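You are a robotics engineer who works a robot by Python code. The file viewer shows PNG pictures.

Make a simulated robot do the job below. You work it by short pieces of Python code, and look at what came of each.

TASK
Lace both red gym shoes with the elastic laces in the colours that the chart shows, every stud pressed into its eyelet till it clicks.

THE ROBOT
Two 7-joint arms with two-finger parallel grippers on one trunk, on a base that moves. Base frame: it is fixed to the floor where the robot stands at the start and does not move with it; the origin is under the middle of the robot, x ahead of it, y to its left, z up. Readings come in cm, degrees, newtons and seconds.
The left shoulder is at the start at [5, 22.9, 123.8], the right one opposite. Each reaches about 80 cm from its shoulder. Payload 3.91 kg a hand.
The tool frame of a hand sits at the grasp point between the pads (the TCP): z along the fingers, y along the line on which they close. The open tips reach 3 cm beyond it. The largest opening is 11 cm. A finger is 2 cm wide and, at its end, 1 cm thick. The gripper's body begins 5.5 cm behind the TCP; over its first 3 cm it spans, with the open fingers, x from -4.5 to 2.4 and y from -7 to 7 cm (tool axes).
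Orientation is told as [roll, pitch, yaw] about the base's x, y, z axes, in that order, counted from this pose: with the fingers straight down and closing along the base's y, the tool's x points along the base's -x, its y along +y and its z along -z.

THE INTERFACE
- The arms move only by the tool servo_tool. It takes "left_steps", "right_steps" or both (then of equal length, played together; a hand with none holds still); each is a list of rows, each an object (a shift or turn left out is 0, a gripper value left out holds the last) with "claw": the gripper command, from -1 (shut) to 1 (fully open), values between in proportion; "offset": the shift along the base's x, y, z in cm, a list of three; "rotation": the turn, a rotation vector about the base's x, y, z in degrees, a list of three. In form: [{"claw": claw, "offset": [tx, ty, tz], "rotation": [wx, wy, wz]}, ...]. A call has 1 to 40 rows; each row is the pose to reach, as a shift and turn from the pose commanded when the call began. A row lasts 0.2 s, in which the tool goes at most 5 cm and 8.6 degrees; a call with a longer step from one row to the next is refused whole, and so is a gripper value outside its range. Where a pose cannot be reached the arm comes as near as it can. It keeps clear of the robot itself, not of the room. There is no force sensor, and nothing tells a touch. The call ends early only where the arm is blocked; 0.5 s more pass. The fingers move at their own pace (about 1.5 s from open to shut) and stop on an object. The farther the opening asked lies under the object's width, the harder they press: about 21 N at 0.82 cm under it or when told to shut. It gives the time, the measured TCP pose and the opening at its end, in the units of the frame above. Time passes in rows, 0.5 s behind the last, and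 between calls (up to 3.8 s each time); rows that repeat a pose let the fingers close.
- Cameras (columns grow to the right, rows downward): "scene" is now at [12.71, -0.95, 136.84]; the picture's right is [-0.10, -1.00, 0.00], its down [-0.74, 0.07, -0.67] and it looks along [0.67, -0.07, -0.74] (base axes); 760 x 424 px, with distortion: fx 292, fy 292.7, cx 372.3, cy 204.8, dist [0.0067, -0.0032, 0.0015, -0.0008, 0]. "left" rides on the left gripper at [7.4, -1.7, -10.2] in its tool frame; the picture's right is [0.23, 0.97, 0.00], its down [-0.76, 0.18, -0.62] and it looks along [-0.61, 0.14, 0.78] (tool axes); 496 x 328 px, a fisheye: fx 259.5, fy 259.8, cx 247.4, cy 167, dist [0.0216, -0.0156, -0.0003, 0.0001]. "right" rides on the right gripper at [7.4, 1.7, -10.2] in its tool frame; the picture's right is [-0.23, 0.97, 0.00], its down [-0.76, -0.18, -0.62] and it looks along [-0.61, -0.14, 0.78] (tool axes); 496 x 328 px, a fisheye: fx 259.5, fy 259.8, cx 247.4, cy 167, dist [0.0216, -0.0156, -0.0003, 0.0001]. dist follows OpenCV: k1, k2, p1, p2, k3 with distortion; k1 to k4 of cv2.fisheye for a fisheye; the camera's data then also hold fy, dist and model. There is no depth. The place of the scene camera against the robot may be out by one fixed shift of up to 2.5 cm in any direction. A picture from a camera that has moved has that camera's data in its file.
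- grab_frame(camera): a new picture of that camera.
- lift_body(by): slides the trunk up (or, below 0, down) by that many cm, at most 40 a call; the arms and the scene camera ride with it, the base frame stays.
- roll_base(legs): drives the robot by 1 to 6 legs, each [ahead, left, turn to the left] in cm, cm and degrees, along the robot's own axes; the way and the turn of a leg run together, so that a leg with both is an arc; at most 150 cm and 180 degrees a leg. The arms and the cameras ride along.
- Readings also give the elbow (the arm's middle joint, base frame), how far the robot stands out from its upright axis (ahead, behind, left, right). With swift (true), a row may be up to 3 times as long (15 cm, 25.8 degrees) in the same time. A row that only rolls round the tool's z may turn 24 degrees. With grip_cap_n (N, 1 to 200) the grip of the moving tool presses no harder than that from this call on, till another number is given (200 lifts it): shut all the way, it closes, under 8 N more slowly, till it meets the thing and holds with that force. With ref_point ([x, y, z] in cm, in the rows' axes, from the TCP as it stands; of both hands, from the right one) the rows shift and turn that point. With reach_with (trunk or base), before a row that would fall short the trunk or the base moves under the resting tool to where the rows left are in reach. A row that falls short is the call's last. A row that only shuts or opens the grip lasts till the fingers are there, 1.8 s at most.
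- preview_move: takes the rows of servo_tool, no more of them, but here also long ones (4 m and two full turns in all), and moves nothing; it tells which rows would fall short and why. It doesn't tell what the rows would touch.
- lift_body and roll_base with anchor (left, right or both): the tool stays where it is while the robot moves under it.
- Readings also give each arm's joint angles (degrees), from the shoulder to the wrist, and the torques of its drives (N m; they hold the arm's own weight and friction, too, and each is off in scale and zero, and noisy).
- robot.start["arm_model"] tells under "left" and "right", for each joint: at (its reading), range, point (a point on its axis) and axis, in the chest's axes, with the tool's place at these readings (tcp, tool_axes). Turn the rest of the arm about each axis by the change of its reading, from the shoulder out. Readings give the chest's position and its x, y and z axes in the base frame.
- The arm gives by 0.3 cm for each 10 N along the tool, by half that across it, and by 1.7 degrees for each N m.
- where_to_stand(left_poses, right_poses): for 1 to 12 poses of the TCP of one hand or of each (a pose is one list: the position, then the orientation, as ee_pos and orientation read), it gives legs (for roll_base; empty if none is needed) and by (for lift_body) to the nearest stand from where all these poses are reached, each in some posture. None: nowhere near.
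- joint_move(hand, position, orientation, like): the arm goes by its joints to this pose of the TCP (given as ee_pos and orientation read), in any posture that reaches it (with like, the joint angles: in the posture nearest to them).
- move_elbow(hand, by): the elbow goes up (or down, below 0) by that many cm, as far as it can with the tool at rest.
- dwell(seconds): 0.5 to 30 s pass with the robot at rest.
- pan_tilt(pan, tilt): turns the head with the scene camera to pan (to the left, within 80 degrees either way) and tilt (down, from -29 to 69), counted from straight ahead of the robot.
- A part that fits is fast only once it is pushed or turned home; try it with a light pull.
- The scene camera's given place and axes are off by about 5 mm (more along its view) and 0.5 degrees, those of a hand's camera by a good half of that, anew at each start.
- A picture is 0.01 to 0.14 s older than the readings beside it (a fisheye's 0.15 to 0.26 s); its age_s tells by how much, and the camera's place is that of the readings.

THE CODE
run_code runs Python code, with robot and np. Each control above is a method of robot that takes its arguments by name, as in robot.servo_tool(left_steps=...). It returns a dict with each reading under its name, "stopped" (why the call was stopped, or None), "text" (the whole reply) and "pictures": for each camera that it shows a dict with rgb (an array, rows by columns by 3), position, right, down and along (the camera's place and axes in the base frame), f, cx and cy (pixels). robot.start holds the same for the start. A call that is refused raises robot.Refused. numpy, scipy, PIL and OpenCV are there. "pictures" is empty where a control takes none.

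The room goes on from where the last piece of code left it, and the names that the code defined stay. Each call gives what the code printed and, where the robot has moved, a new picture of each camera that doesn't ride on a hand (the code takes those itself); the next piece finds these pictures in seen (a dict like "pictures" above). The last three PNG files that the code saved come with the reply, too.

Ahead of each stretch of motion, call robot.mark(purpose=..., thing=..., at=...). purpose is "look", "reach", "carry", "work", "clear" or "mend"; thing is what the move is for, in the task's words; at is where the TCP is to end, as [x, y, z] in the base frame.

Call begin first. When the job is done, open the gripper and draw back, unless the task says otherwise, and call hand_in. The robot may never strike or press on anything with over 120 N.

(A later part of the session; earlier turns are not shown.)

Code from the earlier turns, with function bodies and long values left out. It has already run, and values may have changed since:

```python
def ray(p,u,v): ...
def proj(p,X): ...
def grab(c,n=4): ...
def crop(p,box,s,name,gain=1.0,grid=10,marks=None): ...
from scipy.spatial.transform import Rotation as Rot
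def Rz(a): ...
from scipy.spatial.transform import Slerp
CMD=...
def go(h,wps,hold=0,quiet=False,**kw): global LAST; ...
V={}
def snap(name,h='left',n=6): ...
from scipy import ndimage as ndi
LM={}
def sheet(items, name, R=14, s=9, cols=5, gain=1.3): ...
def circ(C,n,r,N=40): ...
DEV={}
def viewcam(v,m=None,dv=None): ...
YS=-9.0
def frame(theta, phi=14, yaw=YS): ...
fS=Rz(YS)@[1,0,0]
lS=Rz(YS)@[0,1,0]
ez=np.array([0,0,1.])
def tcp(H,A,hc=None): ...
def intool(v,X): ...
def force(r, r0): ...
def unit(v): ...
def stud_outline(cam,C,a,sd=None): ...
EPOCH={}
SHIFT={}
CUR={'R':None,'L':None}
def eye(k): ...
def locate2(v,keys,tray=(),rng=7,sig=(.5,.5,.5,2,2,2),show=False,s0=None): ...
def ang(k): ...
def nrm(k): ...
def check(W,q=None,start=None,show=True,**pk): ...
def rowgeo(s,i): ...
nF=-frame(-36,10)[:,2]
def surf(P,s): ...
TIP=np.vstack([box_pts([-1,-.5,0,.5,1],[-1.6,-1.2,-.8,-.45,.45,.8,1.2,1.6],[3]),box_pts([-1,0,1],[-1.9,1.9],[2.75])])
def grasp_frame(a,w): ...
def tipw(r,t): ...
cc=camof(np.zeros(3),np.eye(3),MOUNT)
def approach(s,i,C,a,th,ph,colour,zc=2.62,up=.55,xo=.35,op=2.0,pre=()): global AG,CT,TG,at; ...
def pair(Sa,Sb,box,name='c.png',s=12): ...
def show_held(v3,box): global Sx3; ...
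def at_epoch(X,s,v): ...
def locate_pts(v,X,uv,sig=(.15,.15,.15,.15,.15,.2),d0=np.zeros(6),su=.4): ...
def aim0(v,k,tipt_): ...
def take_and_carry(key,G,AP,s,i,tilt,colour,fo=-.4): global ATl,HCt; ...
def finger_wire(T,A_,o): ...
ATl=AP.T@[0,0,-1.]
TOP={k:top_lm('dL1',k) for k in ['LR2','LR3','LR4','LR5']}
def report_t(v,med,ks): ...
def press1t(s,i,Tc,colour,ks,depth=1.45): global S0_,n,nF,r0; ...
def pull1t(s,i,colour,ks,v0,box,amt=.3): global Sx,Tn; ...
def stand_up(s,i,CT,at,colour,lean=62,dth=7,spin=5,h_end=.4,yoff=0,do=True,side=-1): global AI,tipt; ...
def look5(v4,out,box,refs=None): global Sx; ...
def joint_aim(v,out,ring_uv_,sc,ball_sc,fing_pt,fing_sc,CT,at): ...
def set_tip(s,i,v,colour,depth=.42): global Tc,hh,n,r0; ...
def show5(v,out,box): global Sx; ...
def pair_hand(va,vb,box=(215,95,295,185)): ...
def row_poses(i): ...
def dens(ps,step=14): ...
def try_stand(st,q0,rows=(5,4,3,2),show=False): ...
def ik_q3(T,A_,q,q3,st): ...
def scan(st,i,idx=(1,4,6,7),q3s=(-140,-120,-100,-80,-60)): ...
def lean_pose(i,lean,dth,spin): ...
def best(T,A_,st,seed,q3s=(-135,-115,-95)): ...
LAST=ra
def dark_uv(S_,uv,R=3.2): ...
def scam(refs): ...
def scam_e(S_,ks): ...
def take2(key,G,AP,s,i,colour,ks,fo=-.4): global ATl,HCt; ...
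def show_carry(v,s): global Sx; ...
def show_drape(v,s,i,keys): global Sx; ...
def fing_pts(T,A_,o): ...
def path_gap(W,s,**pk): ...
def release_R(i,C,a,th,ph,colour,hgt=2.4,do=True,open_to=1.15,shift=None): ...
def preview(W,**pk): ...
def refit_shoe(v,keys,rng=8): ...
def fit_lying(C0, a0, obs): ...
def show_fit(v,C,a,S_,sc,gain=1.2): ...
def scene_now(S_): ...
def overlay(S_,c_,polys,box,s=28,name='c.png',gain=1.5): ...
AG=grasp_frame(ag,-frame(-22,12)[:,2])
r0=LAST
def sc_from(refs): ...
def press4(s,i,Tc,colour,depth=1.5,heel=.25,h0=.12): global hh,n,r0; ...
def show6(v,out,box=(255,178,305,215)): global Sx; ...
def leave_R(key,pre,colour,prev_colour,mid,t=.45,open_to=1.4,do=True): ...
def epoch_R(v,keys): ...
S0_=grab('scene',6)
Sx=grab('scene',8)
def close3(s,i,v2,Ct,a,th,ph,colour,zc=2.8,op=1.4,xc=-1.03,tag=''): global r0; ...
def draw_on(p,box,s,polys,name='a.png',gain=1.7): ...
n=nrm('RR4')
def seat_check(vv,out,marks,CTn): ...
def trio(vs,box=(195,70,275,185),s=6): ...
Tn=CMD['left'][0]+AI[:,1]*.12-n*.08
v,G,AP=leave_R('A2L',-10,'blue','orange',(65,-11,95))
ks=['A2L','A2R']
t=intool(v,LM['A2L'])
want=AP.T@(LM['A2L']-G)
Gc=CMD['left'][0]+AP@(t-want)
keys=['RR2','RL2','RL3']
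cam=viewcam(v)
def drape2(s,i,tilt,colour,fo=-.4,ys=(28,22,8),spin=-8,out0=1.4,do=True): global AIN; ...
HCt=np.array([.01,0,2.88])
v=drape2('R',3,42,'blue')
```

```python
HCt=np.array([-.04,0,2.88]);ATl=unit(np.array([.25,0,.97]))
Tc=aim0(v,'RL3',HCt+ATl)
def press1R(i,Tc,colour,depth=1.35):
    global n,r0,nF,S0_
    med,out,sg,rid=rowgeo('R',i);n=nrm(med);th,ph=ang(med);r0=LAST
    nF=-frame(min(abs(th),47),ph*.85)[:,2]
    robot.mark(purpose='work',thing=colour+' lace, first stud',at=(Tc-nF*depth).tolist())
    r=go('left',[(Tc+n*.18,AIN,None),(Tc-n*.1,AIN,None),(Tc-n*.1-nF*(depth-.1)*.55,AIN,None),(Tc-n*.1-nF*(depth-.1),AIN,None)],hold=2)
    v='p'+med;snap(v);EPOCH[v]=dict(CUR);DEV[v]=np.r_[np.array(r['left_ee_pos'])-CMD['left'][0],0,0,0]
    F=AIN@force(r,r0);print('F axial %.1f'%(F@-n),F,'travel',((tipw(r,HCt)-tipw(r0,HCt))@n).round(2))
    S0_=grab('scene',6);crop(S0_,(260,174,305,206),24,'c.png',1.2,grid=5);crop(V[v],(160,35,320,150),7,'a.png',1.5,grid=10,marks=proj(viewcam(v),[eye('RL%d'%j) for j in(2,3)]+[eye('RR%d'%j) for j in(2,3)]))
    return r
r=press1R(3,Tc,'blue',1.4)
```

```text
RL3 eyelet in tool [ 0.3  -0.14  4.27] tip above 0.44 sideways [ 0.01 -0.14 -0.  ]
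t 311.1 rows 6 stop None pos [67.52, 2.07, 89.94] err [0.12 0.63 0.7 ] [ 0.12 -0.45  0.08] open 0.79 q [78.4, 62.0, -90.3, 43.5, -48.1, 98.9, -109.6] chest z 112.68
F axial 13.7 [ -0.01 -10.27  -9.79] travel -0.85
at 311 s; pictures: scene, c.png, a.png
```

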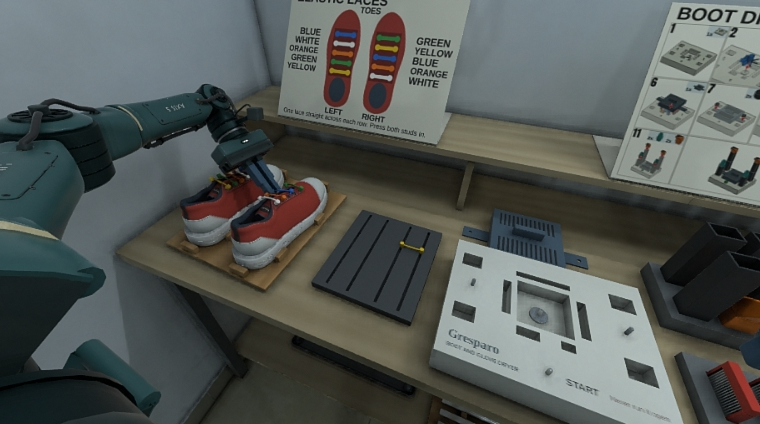

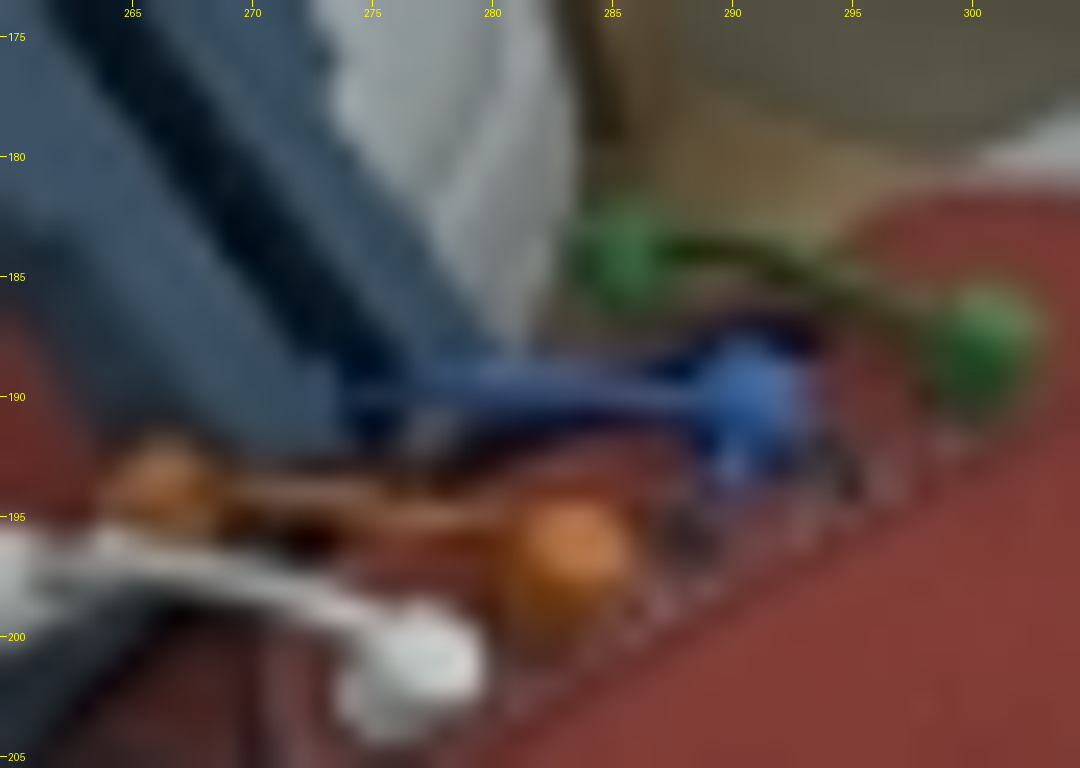

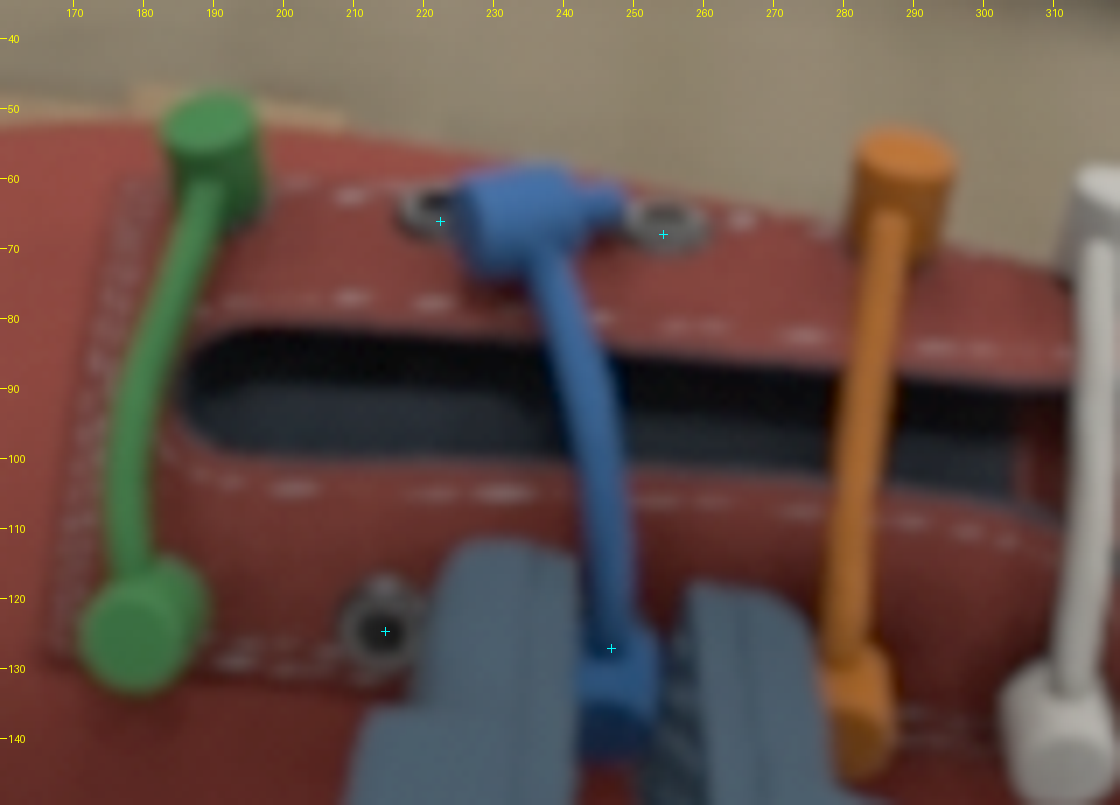

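```python
vv='pRL3'
locate_pts(vv,[eye(k) for k in['RL2','RR2','RR3']],[(214.4,123.7),(222.2,65.3),(254.4,67.2)],d0=DEV[vv],sig=(.3,.3,.3,.3,.3,.3))
Et=intool(vv,eye('RL3'));print('eyelet in tool',Et,'head over eyelet',(HCt-Et)@(AIN.T@n))
def pull1R(i,colour,amt=.4):
    global Tn,Sx
    med='RL%d'%i;Tn=np.array(LAST['left_ee_pos'])+n*.1
    robot.mark(purpose='work',thing=colour+' lace, light pull',at=(Tn+n*amt).tolist())
    r=go('left',[(Tn,AIN,None,.3),(Tn+n*amt,AIN,None)],hold=2);v='u'+med;snap(v);EPOCH[v]=dict(CUR);DEV[v]=np.zeros(6)
    F=AIN@force(r,r0);print('F axial %.1f'%(F@-n),F,'travel',((tipw(r,HCt)-tipw(r0,HCt))@n).round(2))
    Sx=grab('scene',6);pair(S0_,Sx,(262,174,307,206),s=15);pair_hand('p'+med,v,(190,45,300,155))
pull1R(3,'blue',.32)
```

```text
pRL3 [0.11 0.68 0.68 0.01 0.02 0.04] [ 0.   0.2  0.4  0.  -0.4 -0.3]
eyelet in tool [0.09 0.03 3.39] head over eyelet 0.5280179334478826
t 312.3 rows 4 stop None pos [67.75, 2.47, 90.17] err [ 0.13  0.08 -0.02] [ 0.14 -0.3  -0.15] open 0.79 q [78.9, 61.7, -90.2, 42.3, -48.6, 100.0, -110.1] chest z 112.81
F axial -5.6 [1.21 2.03 6.42] travel -0.35
at 312 s; pictures: scene, c.png, a.png
```

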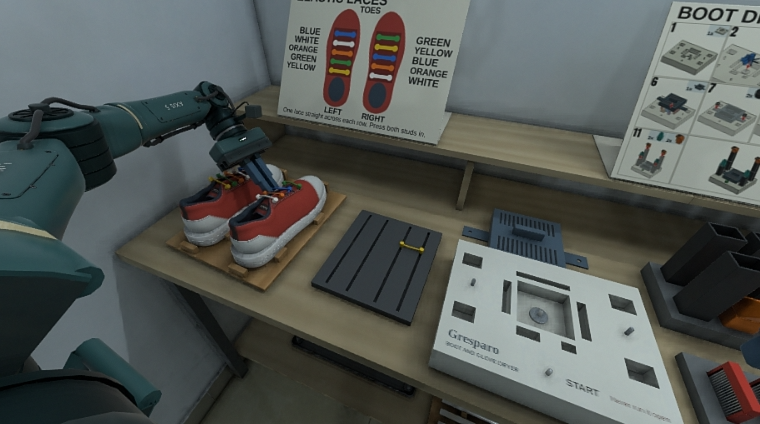

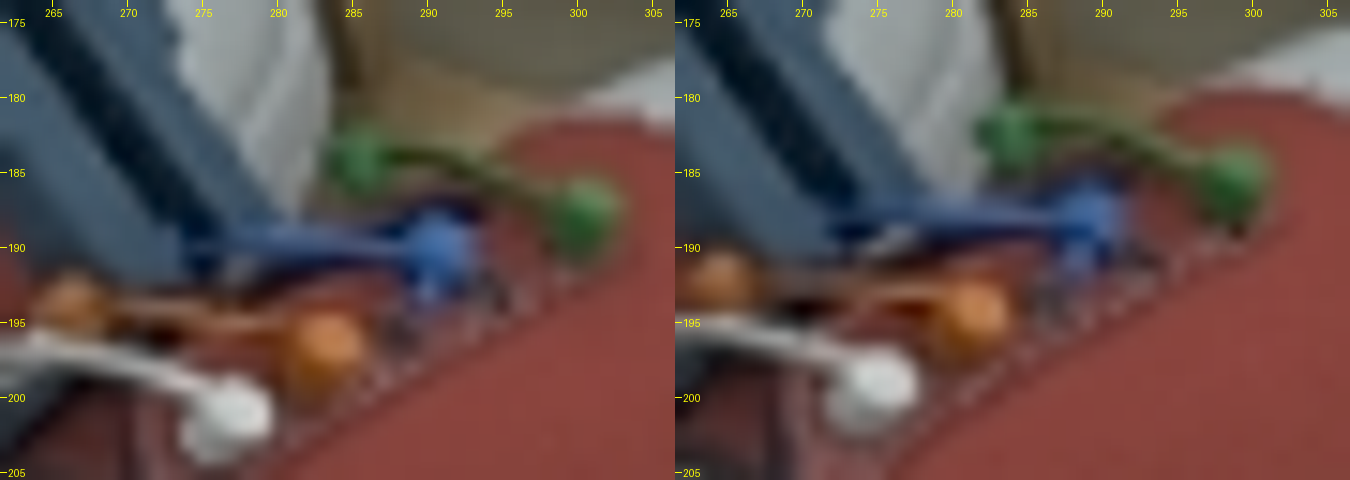

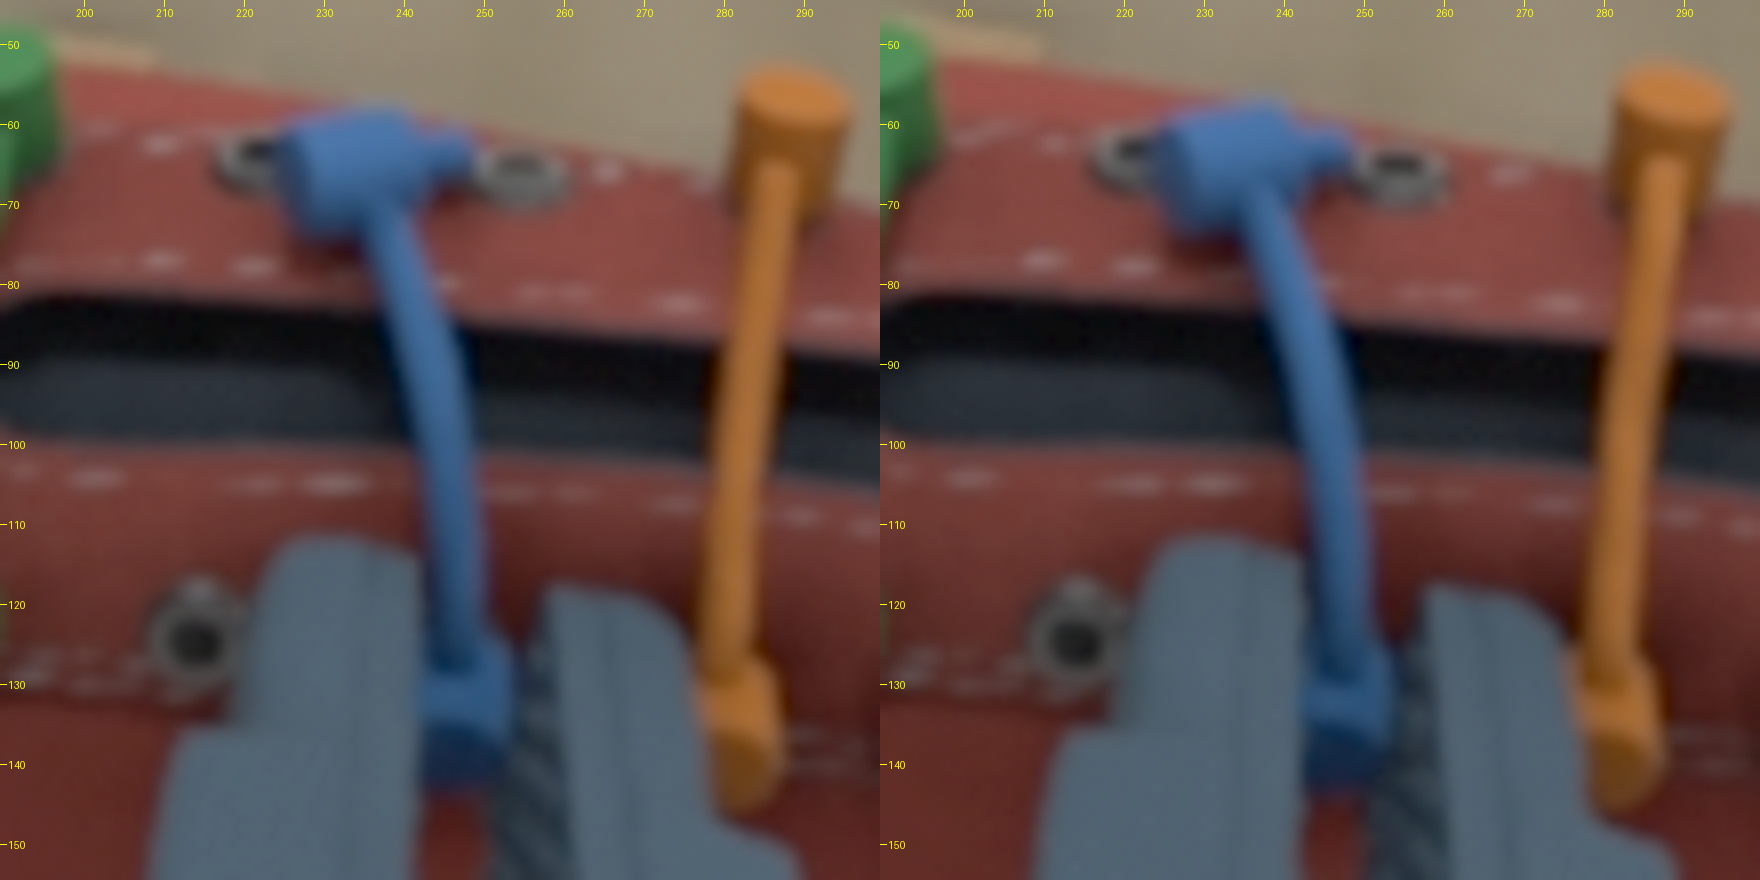

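```python
vv='pRL3';cam=viewcam(vv);sc=sc_from([('RR2',294.1,193.1,0),('RR3',288.2,196.1,0)])
med,out,sg,rid=rowgeo('R',3)
C,a=fit_lying(rid+fS*1.3-lS*1.3+ez*.2,unit(-fS-lS*.3),[(cam,0,(233.6,66.0),.4),(cam,.81,(245.8,63.7),.4),(sc,0,(290.7,190.2),.3),(sc,.81,(289.9,192.9),.3)])
print('toe',(C-rid)@fS,'lat',(C-rid)@lS,'a in shoe',a@fS,a@lS);show_fit(vv,C,a,S0_,sc)
# the green lace's centre line from two hand pictures
def lace_pts(p,rows_,u0):
    a_=p['rgb'].astype(float);g=np.clip(a_[...,1]-a_[...,0],0,None);o=[]
    for w in rows_:
        xs=np.arange(u0[0],u0[1]);o.append(((g[w,xs]*xs).sum()/g[w,xs].sum(),w))
    return o
pts=lace_pts(V[vv],range(70,114,7),(165,205));c2=viewcam('gR4');a_=V['gR4']['rgb'].astype(float);g2=ndi.gaussian_filter(a_[...,1]-a_[...,0],1.5)
GL=[]
for u,w in pts:
    o_,d_=ray(cam,u,w);ts=np.arange(12,20,.02);P=o_+np.outer(ts,d_);Pl=P-(eye('RR1')-at_epoch(LM['RR1'],'R','gR4'));uv=proj(c2,Pl);s_=ndi.map_coordinates(g2,uv.T[::-1],order=1);ok=(P[:,2]-surf(P,'R')>0)&(P[:,2]-surf(P,'R')<1.5);j=np.argmax(s_*ok);GL.append(P[j])
r1=rowgeo('R',1)[3];GL=np.array(GL)
for p_ in GL: print('toe %.2f lat %.2f over surf %.2f'%((p_-r1)@fS,(p_-r1)@lS,(p_[2]-surf(p_,'R'))[0]))
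GLr=GL-eye('RR1')
def green_pts():
    P=[eye('RR1')+g_+o for g_ in np.array([np.interp(np.linspace(0,len(GLr)-1,25),np.arange(len(GLr)),GLr[:,j]) for j in range(3)]).T for o in(ez*.18,-fS*.18,(ez-fS)*.13)]
    for k in('RR1','RL1'): P+=[p_ for h in(.3,.6,.87) for p_ in circ(eye(k)+nrm(k)*h+TOP['RR1']*h/.87,nrm(k),.45,24)]
    return np.array(P)
def fing_gap(T,A_,P,o):
    Q=(P-T)@A_;d=np.stack([np.abs(Q[:,0])-1,np.maximum(o/2-np.abs(Q[:,1]),np.abs(Q[:,1])-o/2-1.0),Q[:,2]-3],1)
    return float((np.linalg.norm(np.maximum(d,0),axis=1)+np.minimum(d.max(1),0)).min())
def gopt(C,a,ths,phs,zc=2.8,o=1.4):
    for th in ths:
        for ph in phs:
            A_=grasp_frame(a,-frame(th,ph)[:,2]);T_=C-A_@[-1.03,0,zc];P=(TIP[:40]+np.outer(np.sign(TIP[:40,1]),[0,.2,0]))@A_.T+T_
            rg=min(fing_gap(T_,A_,circ(eye(k)+nrm(k)*.1,nrm(k),.35,16),oo) for k in('RR2','RR3') for oo in(.76,o))
            print('th',th,'ph',ph,'gamma %.0f tip %.2f ring %.2f green %.2f'%(np.degrees(np.arccos((A_.T@a)[2])),(P[:,2]-surf(P,'R')).min(),rg,min(fing_gap(T_,A_,green_pts(),oo) for oo in(.76,o))))
gopt(C,a,(-5,-12,-20),(8,14,18))
```

```text
scene shift [ 1.04 -0.87]
C [67.51 -3.57 88.48] a [-0.96 -0.28 -0.1 ] elev -6 over surf [0.6] res [-0.4 -0.4 -0.3 -0.3 -1.2  0.7 -1.1  0.4]
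toe 1.357038416791293 lat -1.441777153782992 a in shoe -0.9005058817733622 -0.4221094948776814
toe 0.20 lat -1.13 over surf 0.36
toe 0.28 lat -0.63 over surf 0.33
toe 0.36 lat -0.19 over surf 0.29
toe 0.31 lat 0.15 over surf 0.02
toe 0.35 lat 0.60 over surf 0.09
toe 0.43 lat 1.10 over surf 0.43
toe 0.34 lat 1.50 over surf 0.56
th -5 ph 8 gamma 79 tip 0.11 ring 0.41 green -0.00
th -5 ph 14 gamma 74 tip 0.15 ring 0.34 green -0.01
th -5 ph 18 gamma 70 tip 0.19 ring 0.28 green -0.10
th -12 ph 8 gamma 82 tip 0.22 ring 0.38 green -0.01
th -12 ph 14 gamma 77 tip 0.26 ring 0.31 green -0.05
th -12 ph 18 gamma 74 tip 0.28 ring 0.26 green -0.05
th -20 ph 8 gamma 86 tip 0.32 ring 0.33 green 0.01
th -20 ph 14 gamma 81 tip 0.35 ring 0.27 green -0.04
th -20 ph 18 gamma 78 tip 0.33 ring 0.22 green -0.03
at 312 s; pictures: a.png
```

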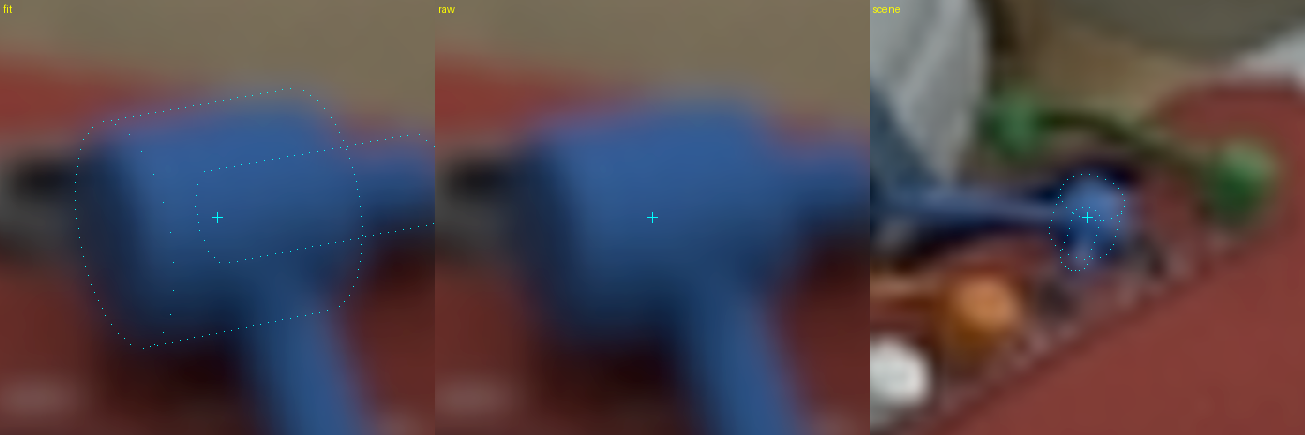

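```python
Hc=Tn+n*.05+AIN@HCt;AIN=Rot.from_rotvec(n*np.radians(-9)).as_matrix()@AIN;Tn=Hc-AIN@HCt
robot.mark(purpose='work',thing='blue lace, lay the loose stud for the grasp',at=Tn.tolist())
r=go('left',[(Tn,AIN,None,.5)],hold=2);print(force(r,r0));vv='sRL3';snap(vv);EPOCH[vv]=dict(CUR);DEV[vv]=np.zeros(6)
S0_=grab('scene',6);crop(S0_,(260,174,305,206),24,'c.png',1.2,grid=5);crop(V[vv],(160,35,320,150),7,'a.png',1.5,grid=10,marks=proj(viewcam(vv),[eye('RL%d'%j) for j in(2,3)]+[eye('RR%d'%j) for j in(2,3)]))
```

```text
t 313.4 rows 5 stop None pos [67.6, 2.18, 90.17] err [ 0.13 -0.03  0.14] [ 0.25 -0.16 -0.13] open 0.79 q [77.9, 63.4, -88.6, 45.4, -48.6, 97.9, -117.6] chest z 112.81
[ 1.65 -2.53 -1.58]
at 313 s; pictures: scene, c.png, a.png
```

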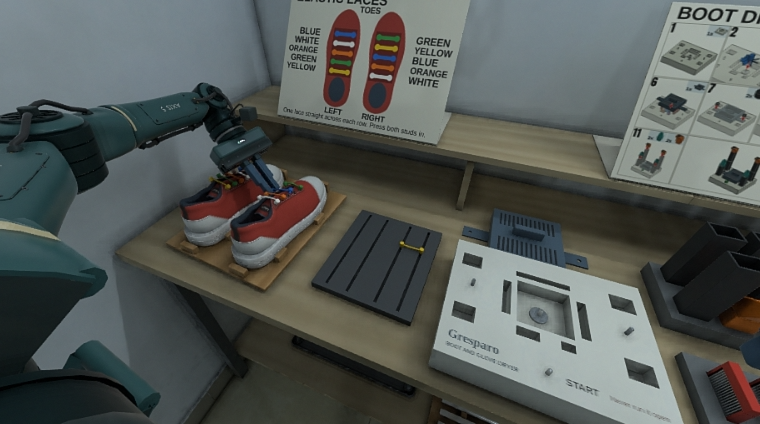

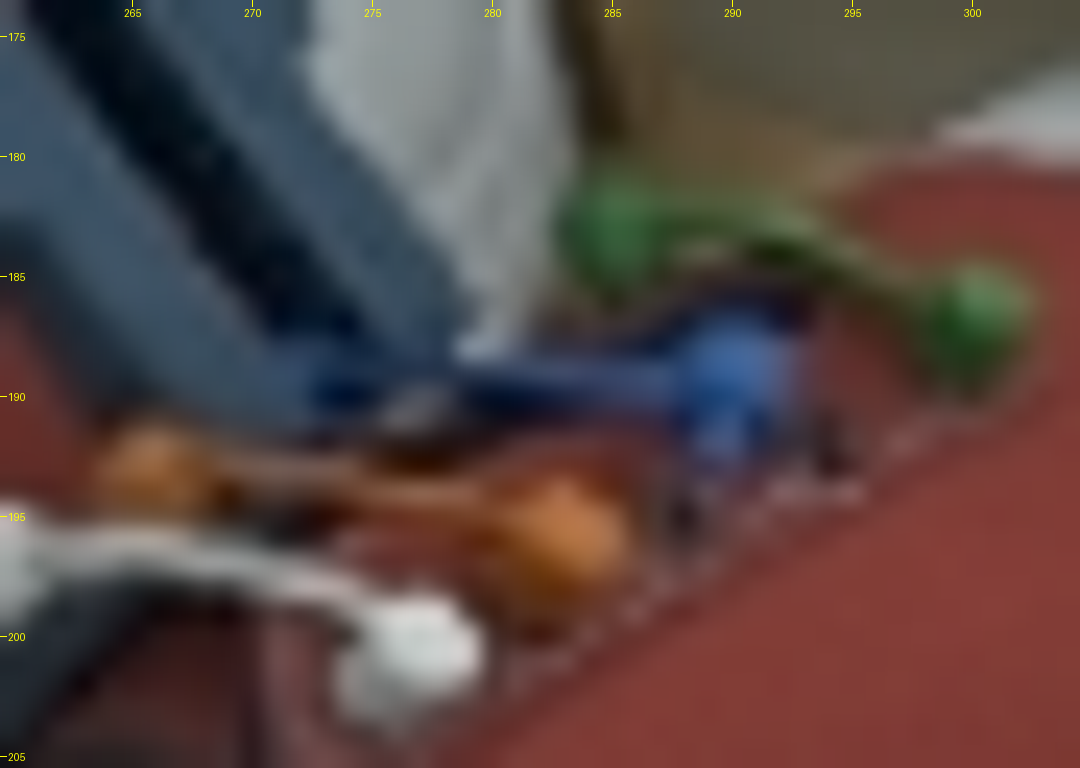

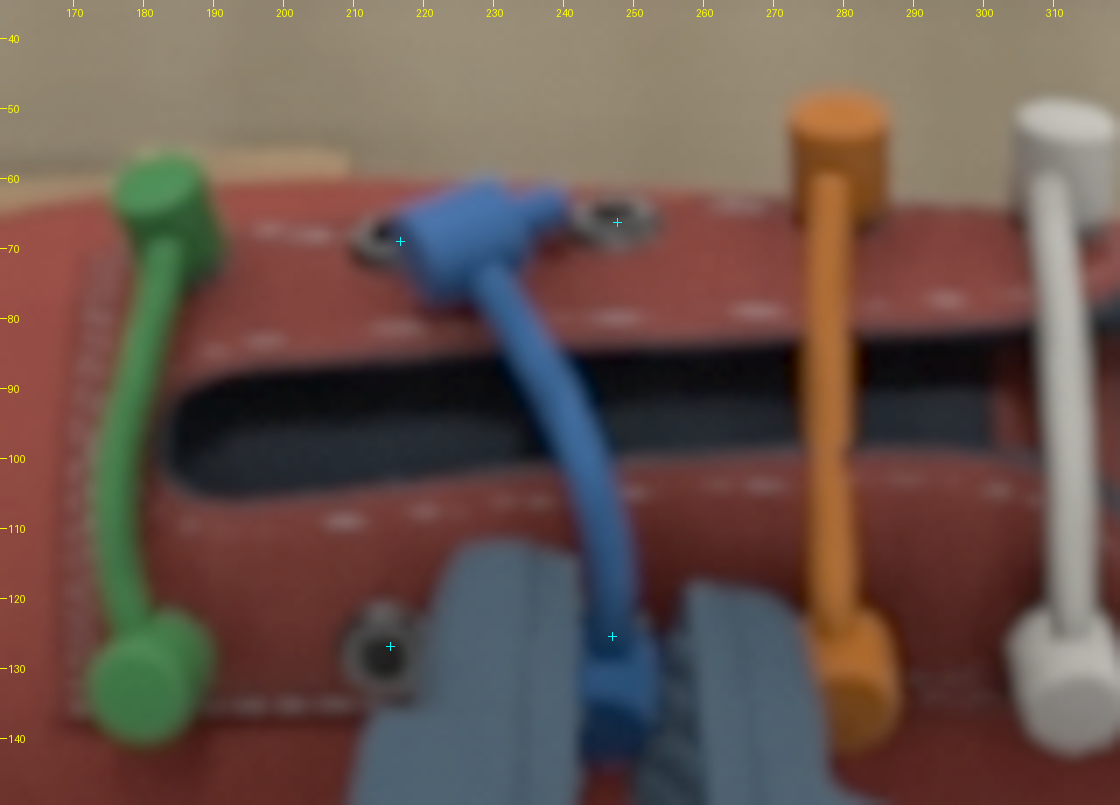

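```python
gopt(C,a,(-2,-12,-22),(-2,3,8),zc=2.88,o=1.3)
print()
gopt(C,Rz(8)@a,(-2,-12),(3,8),zc=2.88,o=1.3)
print()
gopt(C,Rz(-8)@a,(-2,-12),(3,8),zc=2.88,o=1.3)
A_=grasp_frame(a,-frame(-8,5)[:,2]);T_=C-A_@[-1.03,0,2.88];Q=(green_pts()-T_)@A_;m=(Q[:,0]<1.1)&(Q[:,1]>.3)&(Q[:,1]<1.7);print(Q[m][np.argsort(Q[m,2])][:6])
```

```text
th -2 ph -2 gamma 87 tip 0.03 ring 0.59 green 0.52
th -2 ph 3 gamma 82 tip 0.08 ring 0.55 green 0.30
th -2 ph 8 gamma 78 tip 0.12 ring 0.50 green 0.09
th -12 ph -2 gamma 91 tip 0.24 ring 0.54 green 0.42
th -12 ph 3 gamma 87 tip 0.27 ring 0.50 green 0.21
th -12 ph 8 gamma 82 tip 0.31 ring 0.46 green 0.03
th -22 ph -2 gamma 95 tip 0.39 ring 0.46 green 0.30
th -22 ph 3 gamma 91 tip 0.40 ring 0.43 green 0.11
th -22 ph 8 gamma 87 tip 0.43 ring 0.40 green 0.06

th -2 ph 3 gamma 83 tip 0.01 ring 0.55 green 0.35
th -2 ph 8 gamma 78 tip 0.08 ring 0.50 green 0.23
th -12 ph 3 gamma 88 tip 0.23 ring 0.50 green 0.34
th -12 ph 8 gamma 84 tip 0.28 ring 0.46 green 0.28

th -2 ph 3 gamma 82 tip 0.13 ring 0.55 green 0.35
th -2 ph 8 gamma 77 tip 0.17 ring 0.50 green 0.17
th -12 ph 3 gamma 85 tip 0.32 ring 0.50 green 0.23
th -12 ph 8 gamma 80 tip 0.33 ring 0.46 green 0.03
[[1.01 1.64 3.16]
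 [0.9  1.68 3.18]
 [1.08 1.5  3.39]
 [0.97 1.52 3.4 ]
 [0.86 1.56 3.42]
 [0.77 1.63 3.45]]
at 313 s; pictures: none, as the robot has not moved
```

```python
def release_R2(i,C,a,th,ph,colour,T0,hgt=2.3,open_to=1.1,do=True):
    s='R';A2=grasp_frame(a,-frame(th,ph)[:,2]);T2=C-A2@[-1.05,0,2.85+hgt]+A2[:,0]*.3
    T1=T0-AIN[:,2]*1.7+ez*.2;sl=Slerp([0,1],Rot.from_matrix([AIN,A2]))
    W=[(T1,AIN,open_to,.4),(T1*.6+T2*.4+ez*.7,sl(.35).as_matrix(),1.7),(T2,A2,2.2)]
    check(W);print(path_gap(W,s))
    if not do: return
    robot.mark(purpose='clear',thing=colour+' lace',at=T1.tolist())
    go('left',([(T0,AIN,None)] if np.linalg.norm(T0-CMD['left'][0])>.15 else [])+[(T0,AIN,open_to)],hold=1,quiet=True)
    robot.mark(purpose='reach',thing=colour+' lace, loose stud',at=T2.tolist())
    r=go('left',W,hold=2);v='l'+s+str(i);snap(v);print(r['left_elbow'])
    e=s+str(len(SHIFT)+1);SHIFT[e]=SHIFT[CUR[s]].copy();CUR[s]=e;EPOCH[v]=dict(CUR)
    cam=viewcam(v);u,w=proj(cam,C)[0].astype(int)
    crop(V[v],(max(0,u-90),max(0,w-70),u+90,w+70),6,'a.png',1.5,grid=10,marks=proj(cam,[eye(s+c_+'%d'%j) for j in range(1,6) for c_ in'LR']))
    return v
v=release_R2(3,C,a,-5,5,'blue',Tn-AIN[:,1]*.08)
Sx=grab('scene',8);crop(Sx,(260,174,310,211),22,'c.png',1.2,grid=5)
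```

```text
21 {'wall': 8.2, 'shoe': 2.1, 'shelf': 11.2, 'box': 9.0, 'elbow': 12.8, 'ikerr': 0.0} [  97.   61. -101.   80.  -89.   92.   48.]
[2.1, 3.6, 3.4, 2.8, 2.4, 2.4, 2.2, 2.1, 2.0, 1.9, 1.8, 1.9, 2.0, 2.1, 2.2, 2.3, 2.4, 2.4, 2.4, 2.5, 2.6]
t 319.4 rows 23 stop None pos [69.32, -3.69, 93.6] err [ 0.15 -0.01  0.06] [-0.09 -0.01  0.12] open 2.17 q [99.3, 60.0, -104.1, 79.5, -87.2, 91.5, 47.4] chest z 112.51
[44.0, 7.46, 114.85]
at 319 s; pictures: scene, a.png, c.png
```

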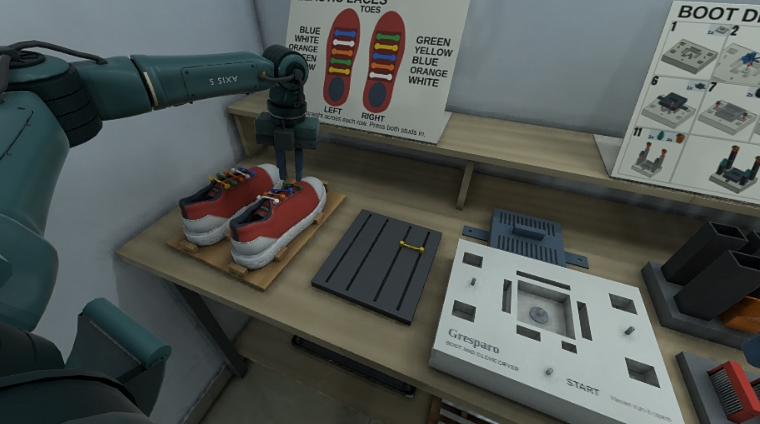

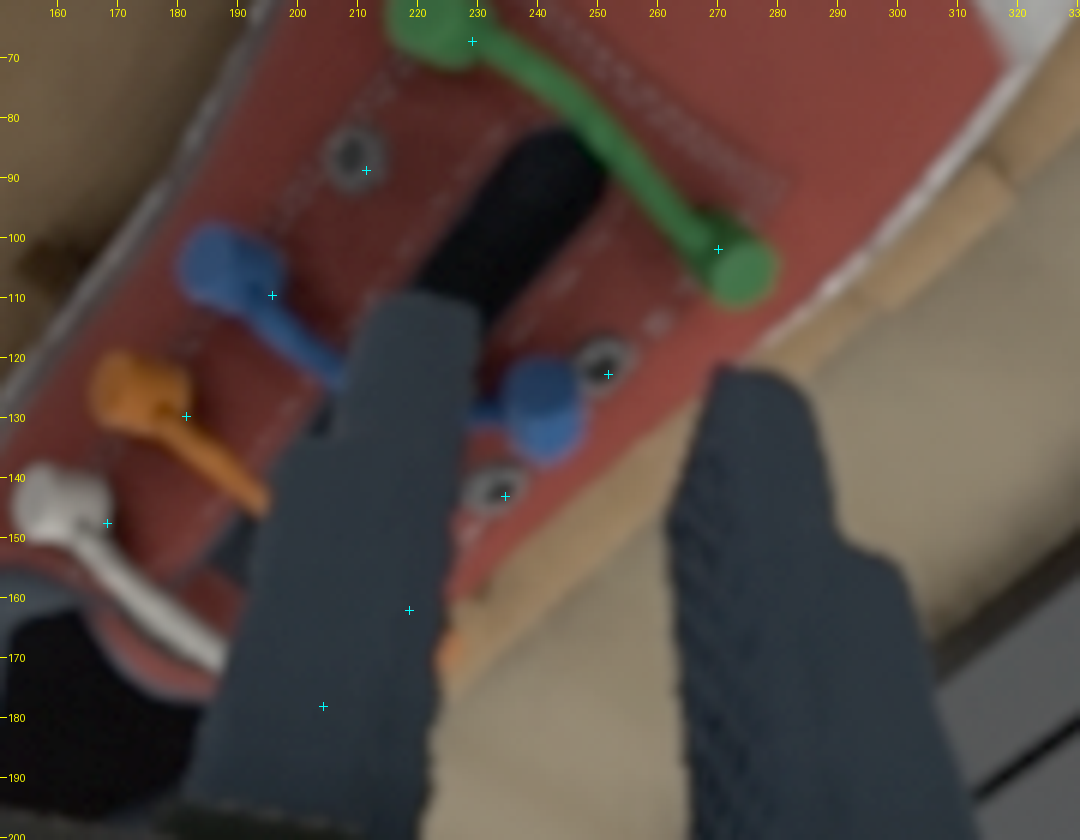

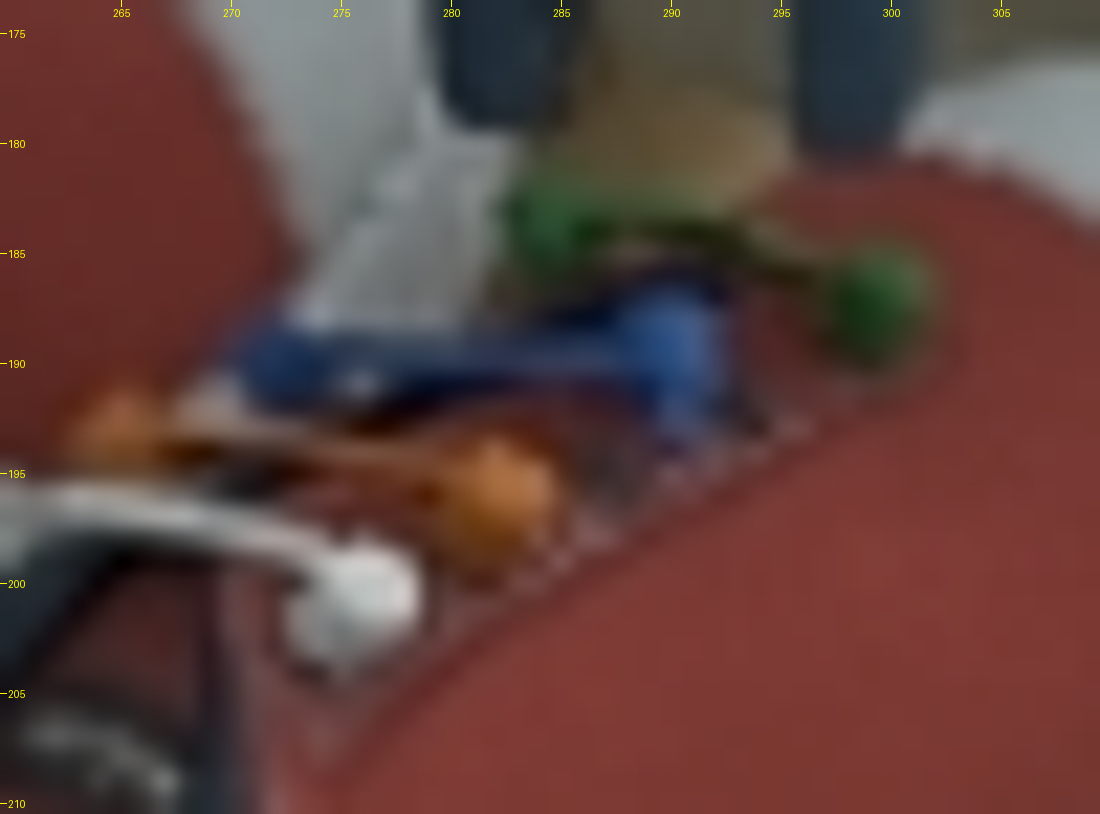

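```python
refit_shoe(v,['RR2','RR3','RL2'])
cam=viewcam(v);sc=sc_from([('RR2',293.2,192.1,0),('RR3',287.2,195.2,0)]);print(proj(sc,eye('RR1')+nrm('RR1')*.5))
C,a=fit_lying(C+[0,.1,0],a,[(cam,-.4,(240.9,124.7),.4),(cam,0,(241.0,128.3),.5),(cam,.81,(241.3,134.8),.7),(sc,0,(290.1,189.3),.3),(sc,.81,(290.4,192.1),.3)])
show_fit(v,C,a,Sx,sc,1.6);med,out,sg,rid=rowgeo('R',3);print('toe',(C-rid)@fS,'lat',(C-rid)@lS,'a in shoe',a@fS,a@lS)
gopt(C,a,(0,-6,-12),(2,6,10),zc=2.85,o=1.3);print();gopt(C,Rz(-5)@a,(0,-6,-12),(2,6,10),zc=2.85,o=1.3)
```

```text
R17 [-0.25  0.09  0.01 -0.02  0.    0.3 ] [-0.03 -0.02  0.34 -0.   -0.    0.04] read [ 0.15 -0.01  0.06]
scene shift [ 1.16 -0.83]
[[299.8  187.85]]
C [67.53 -3.5  88.52] a [-0.81 -0.45 -0.37] elev -22 over surf [0.69] res [ 0.  -0.1  0.3 -0.1  0.4  0.4 -0.5 -0.7 -0.6  0.7]
toe 1.4879934396727224 lat -1.4964782505679708 a in shoe -0.7304183049178259 -0.5712636995815558
th 0 ph 2 gamma 66 tip -0.09 ring 0.56 green 0.41
th 0 ph 6 gamma 63 tip -0.02 ring 0.53 green 0.32
th 0 ph 10 gamma 60 tip 0.05 ring 0.50 green 0.23
th -6 ph 2 gamma 70 tip 0.04 ring 0.55 green 0.43
th -6 ph 6 gamma 67 tip 0.11 ring 0.52 green 0.37
th -6 ph 10 gamma 64 tip 0.19 ring 0.48 green 0.21
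th -12 ph 2 gamma 74 tip 0.17 ring 0.52 green 0.45
th -12 ph 6 gamma 71 tip 0.23 ring 0.49 green 0.39
th -12 ph 10 gamma 69 tip 0.29 ring 0.46 green 0.22

th 0 ph 2 gamma 66 tip -0.04 ring 0.56 green 0.35
th 0 ph 6 gamma 63 tip 0.02 ring 0.53 green 0.20
th 0 ph 10 gamma 60 tip 0.08 ring 0.50 green 0.16
th -6 ph 2 gamma 70 tip 0.10 ring 0.55 green 0.35
th -6 ph 6 gamma 67 tip 0.16 ring 0.52 green 0.25
th -6 ph 10 gamma 63 tip 0.21 ring 0.48 green 0.24
th -12 ph 2 gamma 73 tip 0.22 ring 0.52 green 0.35
th -12 ph 6 gamma 70 tip 0.27 ring 0.49 green 0.29
th -12 ph 10 gamma 67 tip 0.32 ring 0.46 green 0.26
at 319 s; pictures: a.png
```

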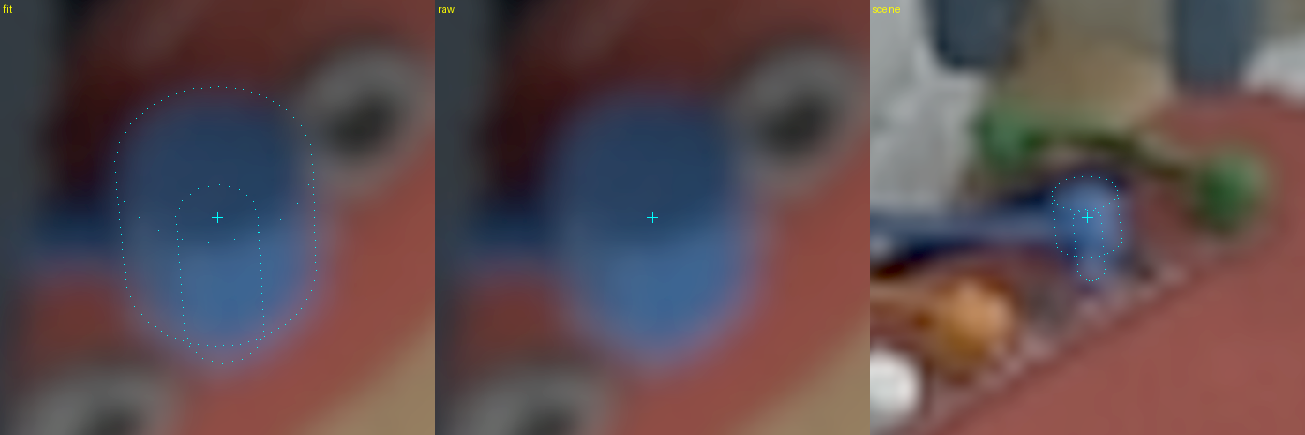

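```python
ag=Rz(-3)@a
v2=approach('R',3,C,ag,-10,5,'blue',zc=2.8,up=.5,xo=.2,op=1.6)
DEV[v2]=np.r_[np.array(LAST['left_ee_pos'])-CMD['left'][0],0,0,0]
cam2=viewcam(v2)
crop(V[v2],(170,60,320,175),7,'b.png',1.5,grid=10,marks=proj(cam2,[eye('R'+c_+'%d'%j) for j in range(1,6) for c_ in'LR']))
locate2(v2,['RL2','RR2'],rng=5,sig=(.15,.15,.15,.15,.15,.2),show=True,s0=DEV[v2]);cam2=viewcam(v2)
sheet([(V[v2],'fit',proj(cam2,C)[0],stud_outline(cam2,C,a)),(V[v2],'raw',proj(cam2,C)[0],[])],'a.png',R=16,s=15,cols=2,gain=1.9)
Sx2=grab('scene',8);sc=scene_now(None);sc['cx']+=1.16;sc['cy']-=.83
Tt=V[v2]['cmd'][0]+DEV[v2][:3]
overlay(Sx2,sc,[proj(sc,L) for L in finger_wire(Tt,AG,.8)]+stud_outline(sc,C,a)+[proj(sc,circ(eye(k),nrm(k),.4)) for k in['RR2','RR3']],(270,174,310,206))
print(intool(v2,C),proj(cam2,C))
```

```text
tip gap at grasp (open) 0.19 at [-0.94 -0.    0.34]
5 {'wall': 25.4, 'shoe': 8.2, 'shelf': 11.5, 'box': 9.0, 'elbow': 17.1, 'ikerr': 0.0} [  98.   60. -106.   82.  -92.   90.   64.]
t 321.0 rows 7 stop None pos [68.99, -3.48, 91.96] err [ 0.12 -0.03  0.14] [ 0.01 -0.01  0.1 ] open 1.59 q [99.5, 59.2, -107.7, 81.6, -90.8, 90.0, 63.7] chest z 112.56
gR3 [ 0.01 -0.1   0.32  0.02  0.    0.13] res 5.4
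[-1.3  -0.03  3.63] [[240.61 142.96]]
at 321 s; pictures: scene, b.png, a.png, c.png
```

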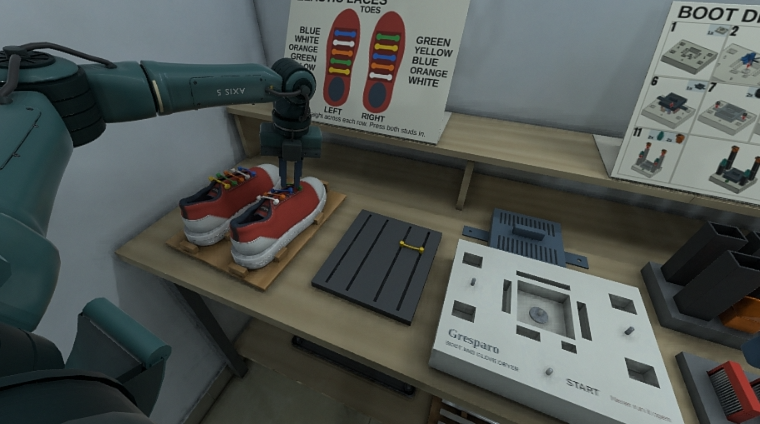

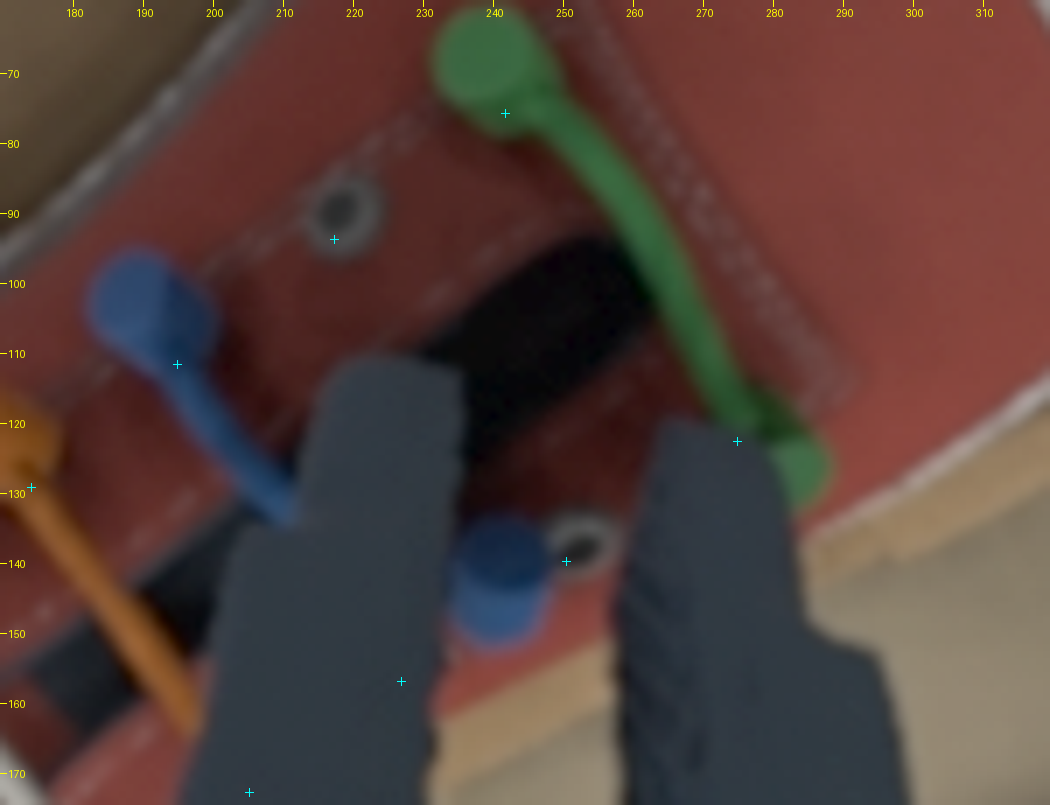

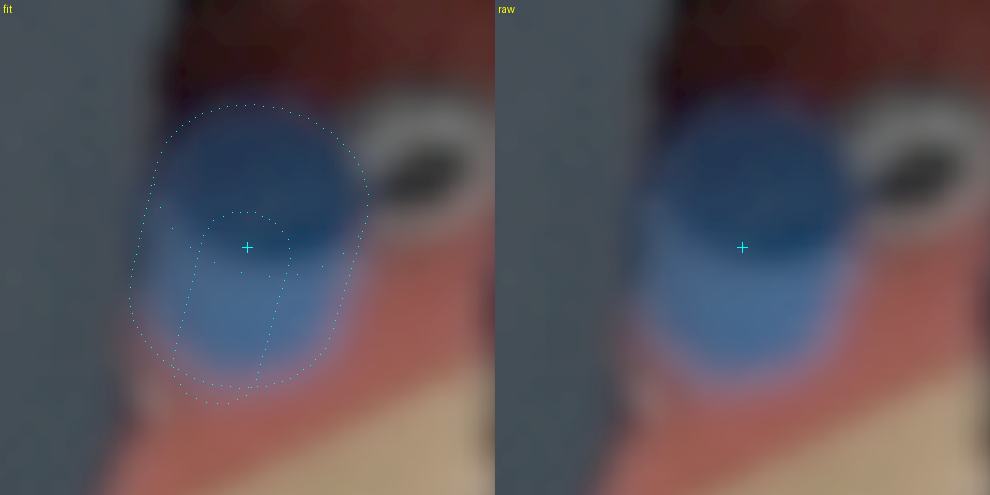

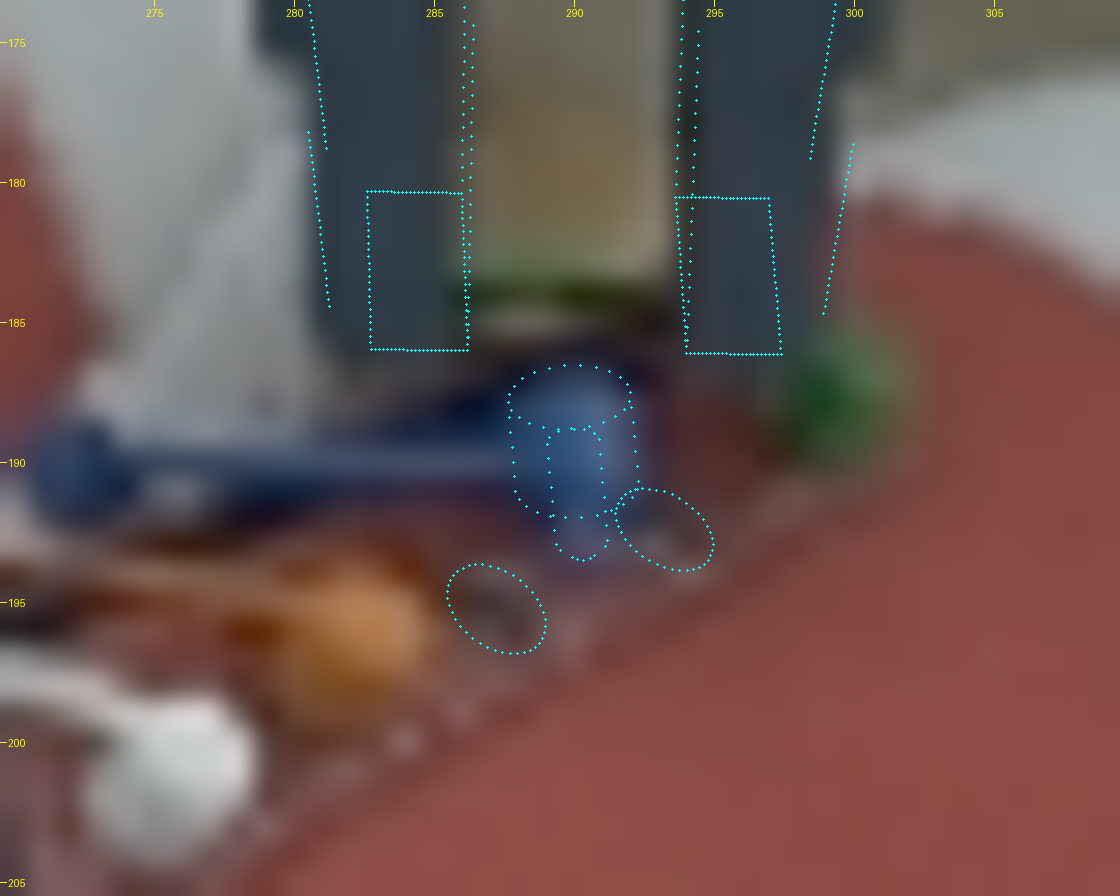

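```python
DEV[v2][:3]+=AG@np.array([-.095,.02,.15])
v3=close3('R',3,v2,[-1.18,-.04,3.47],ag,-10,5,'blue',zc=2.82,op=1.3)
show_held(v3,(270,174,308,206))
```

```text
tip gap 0.19 [-1.  -1.2  3. ] tip gap 0.19 [-1.  -1.6  3. ] at [-0.94 -0.    0.34] gamma 70 turn 0.0
t 322.4 rows 4 stop None pos [68.69, -3.26, 91.31] err [0.01 0.11 0.13] [ 0.01 -0.01 -0.  ] open 0.03 q [98.9, 59.8, -107.9, 82.4, -91.2, 89.3, 63.9] chest z 112.56
force [-0.37 -0.65 -0.21]
at 322 s; pictures: scene, c.png, a.png
```

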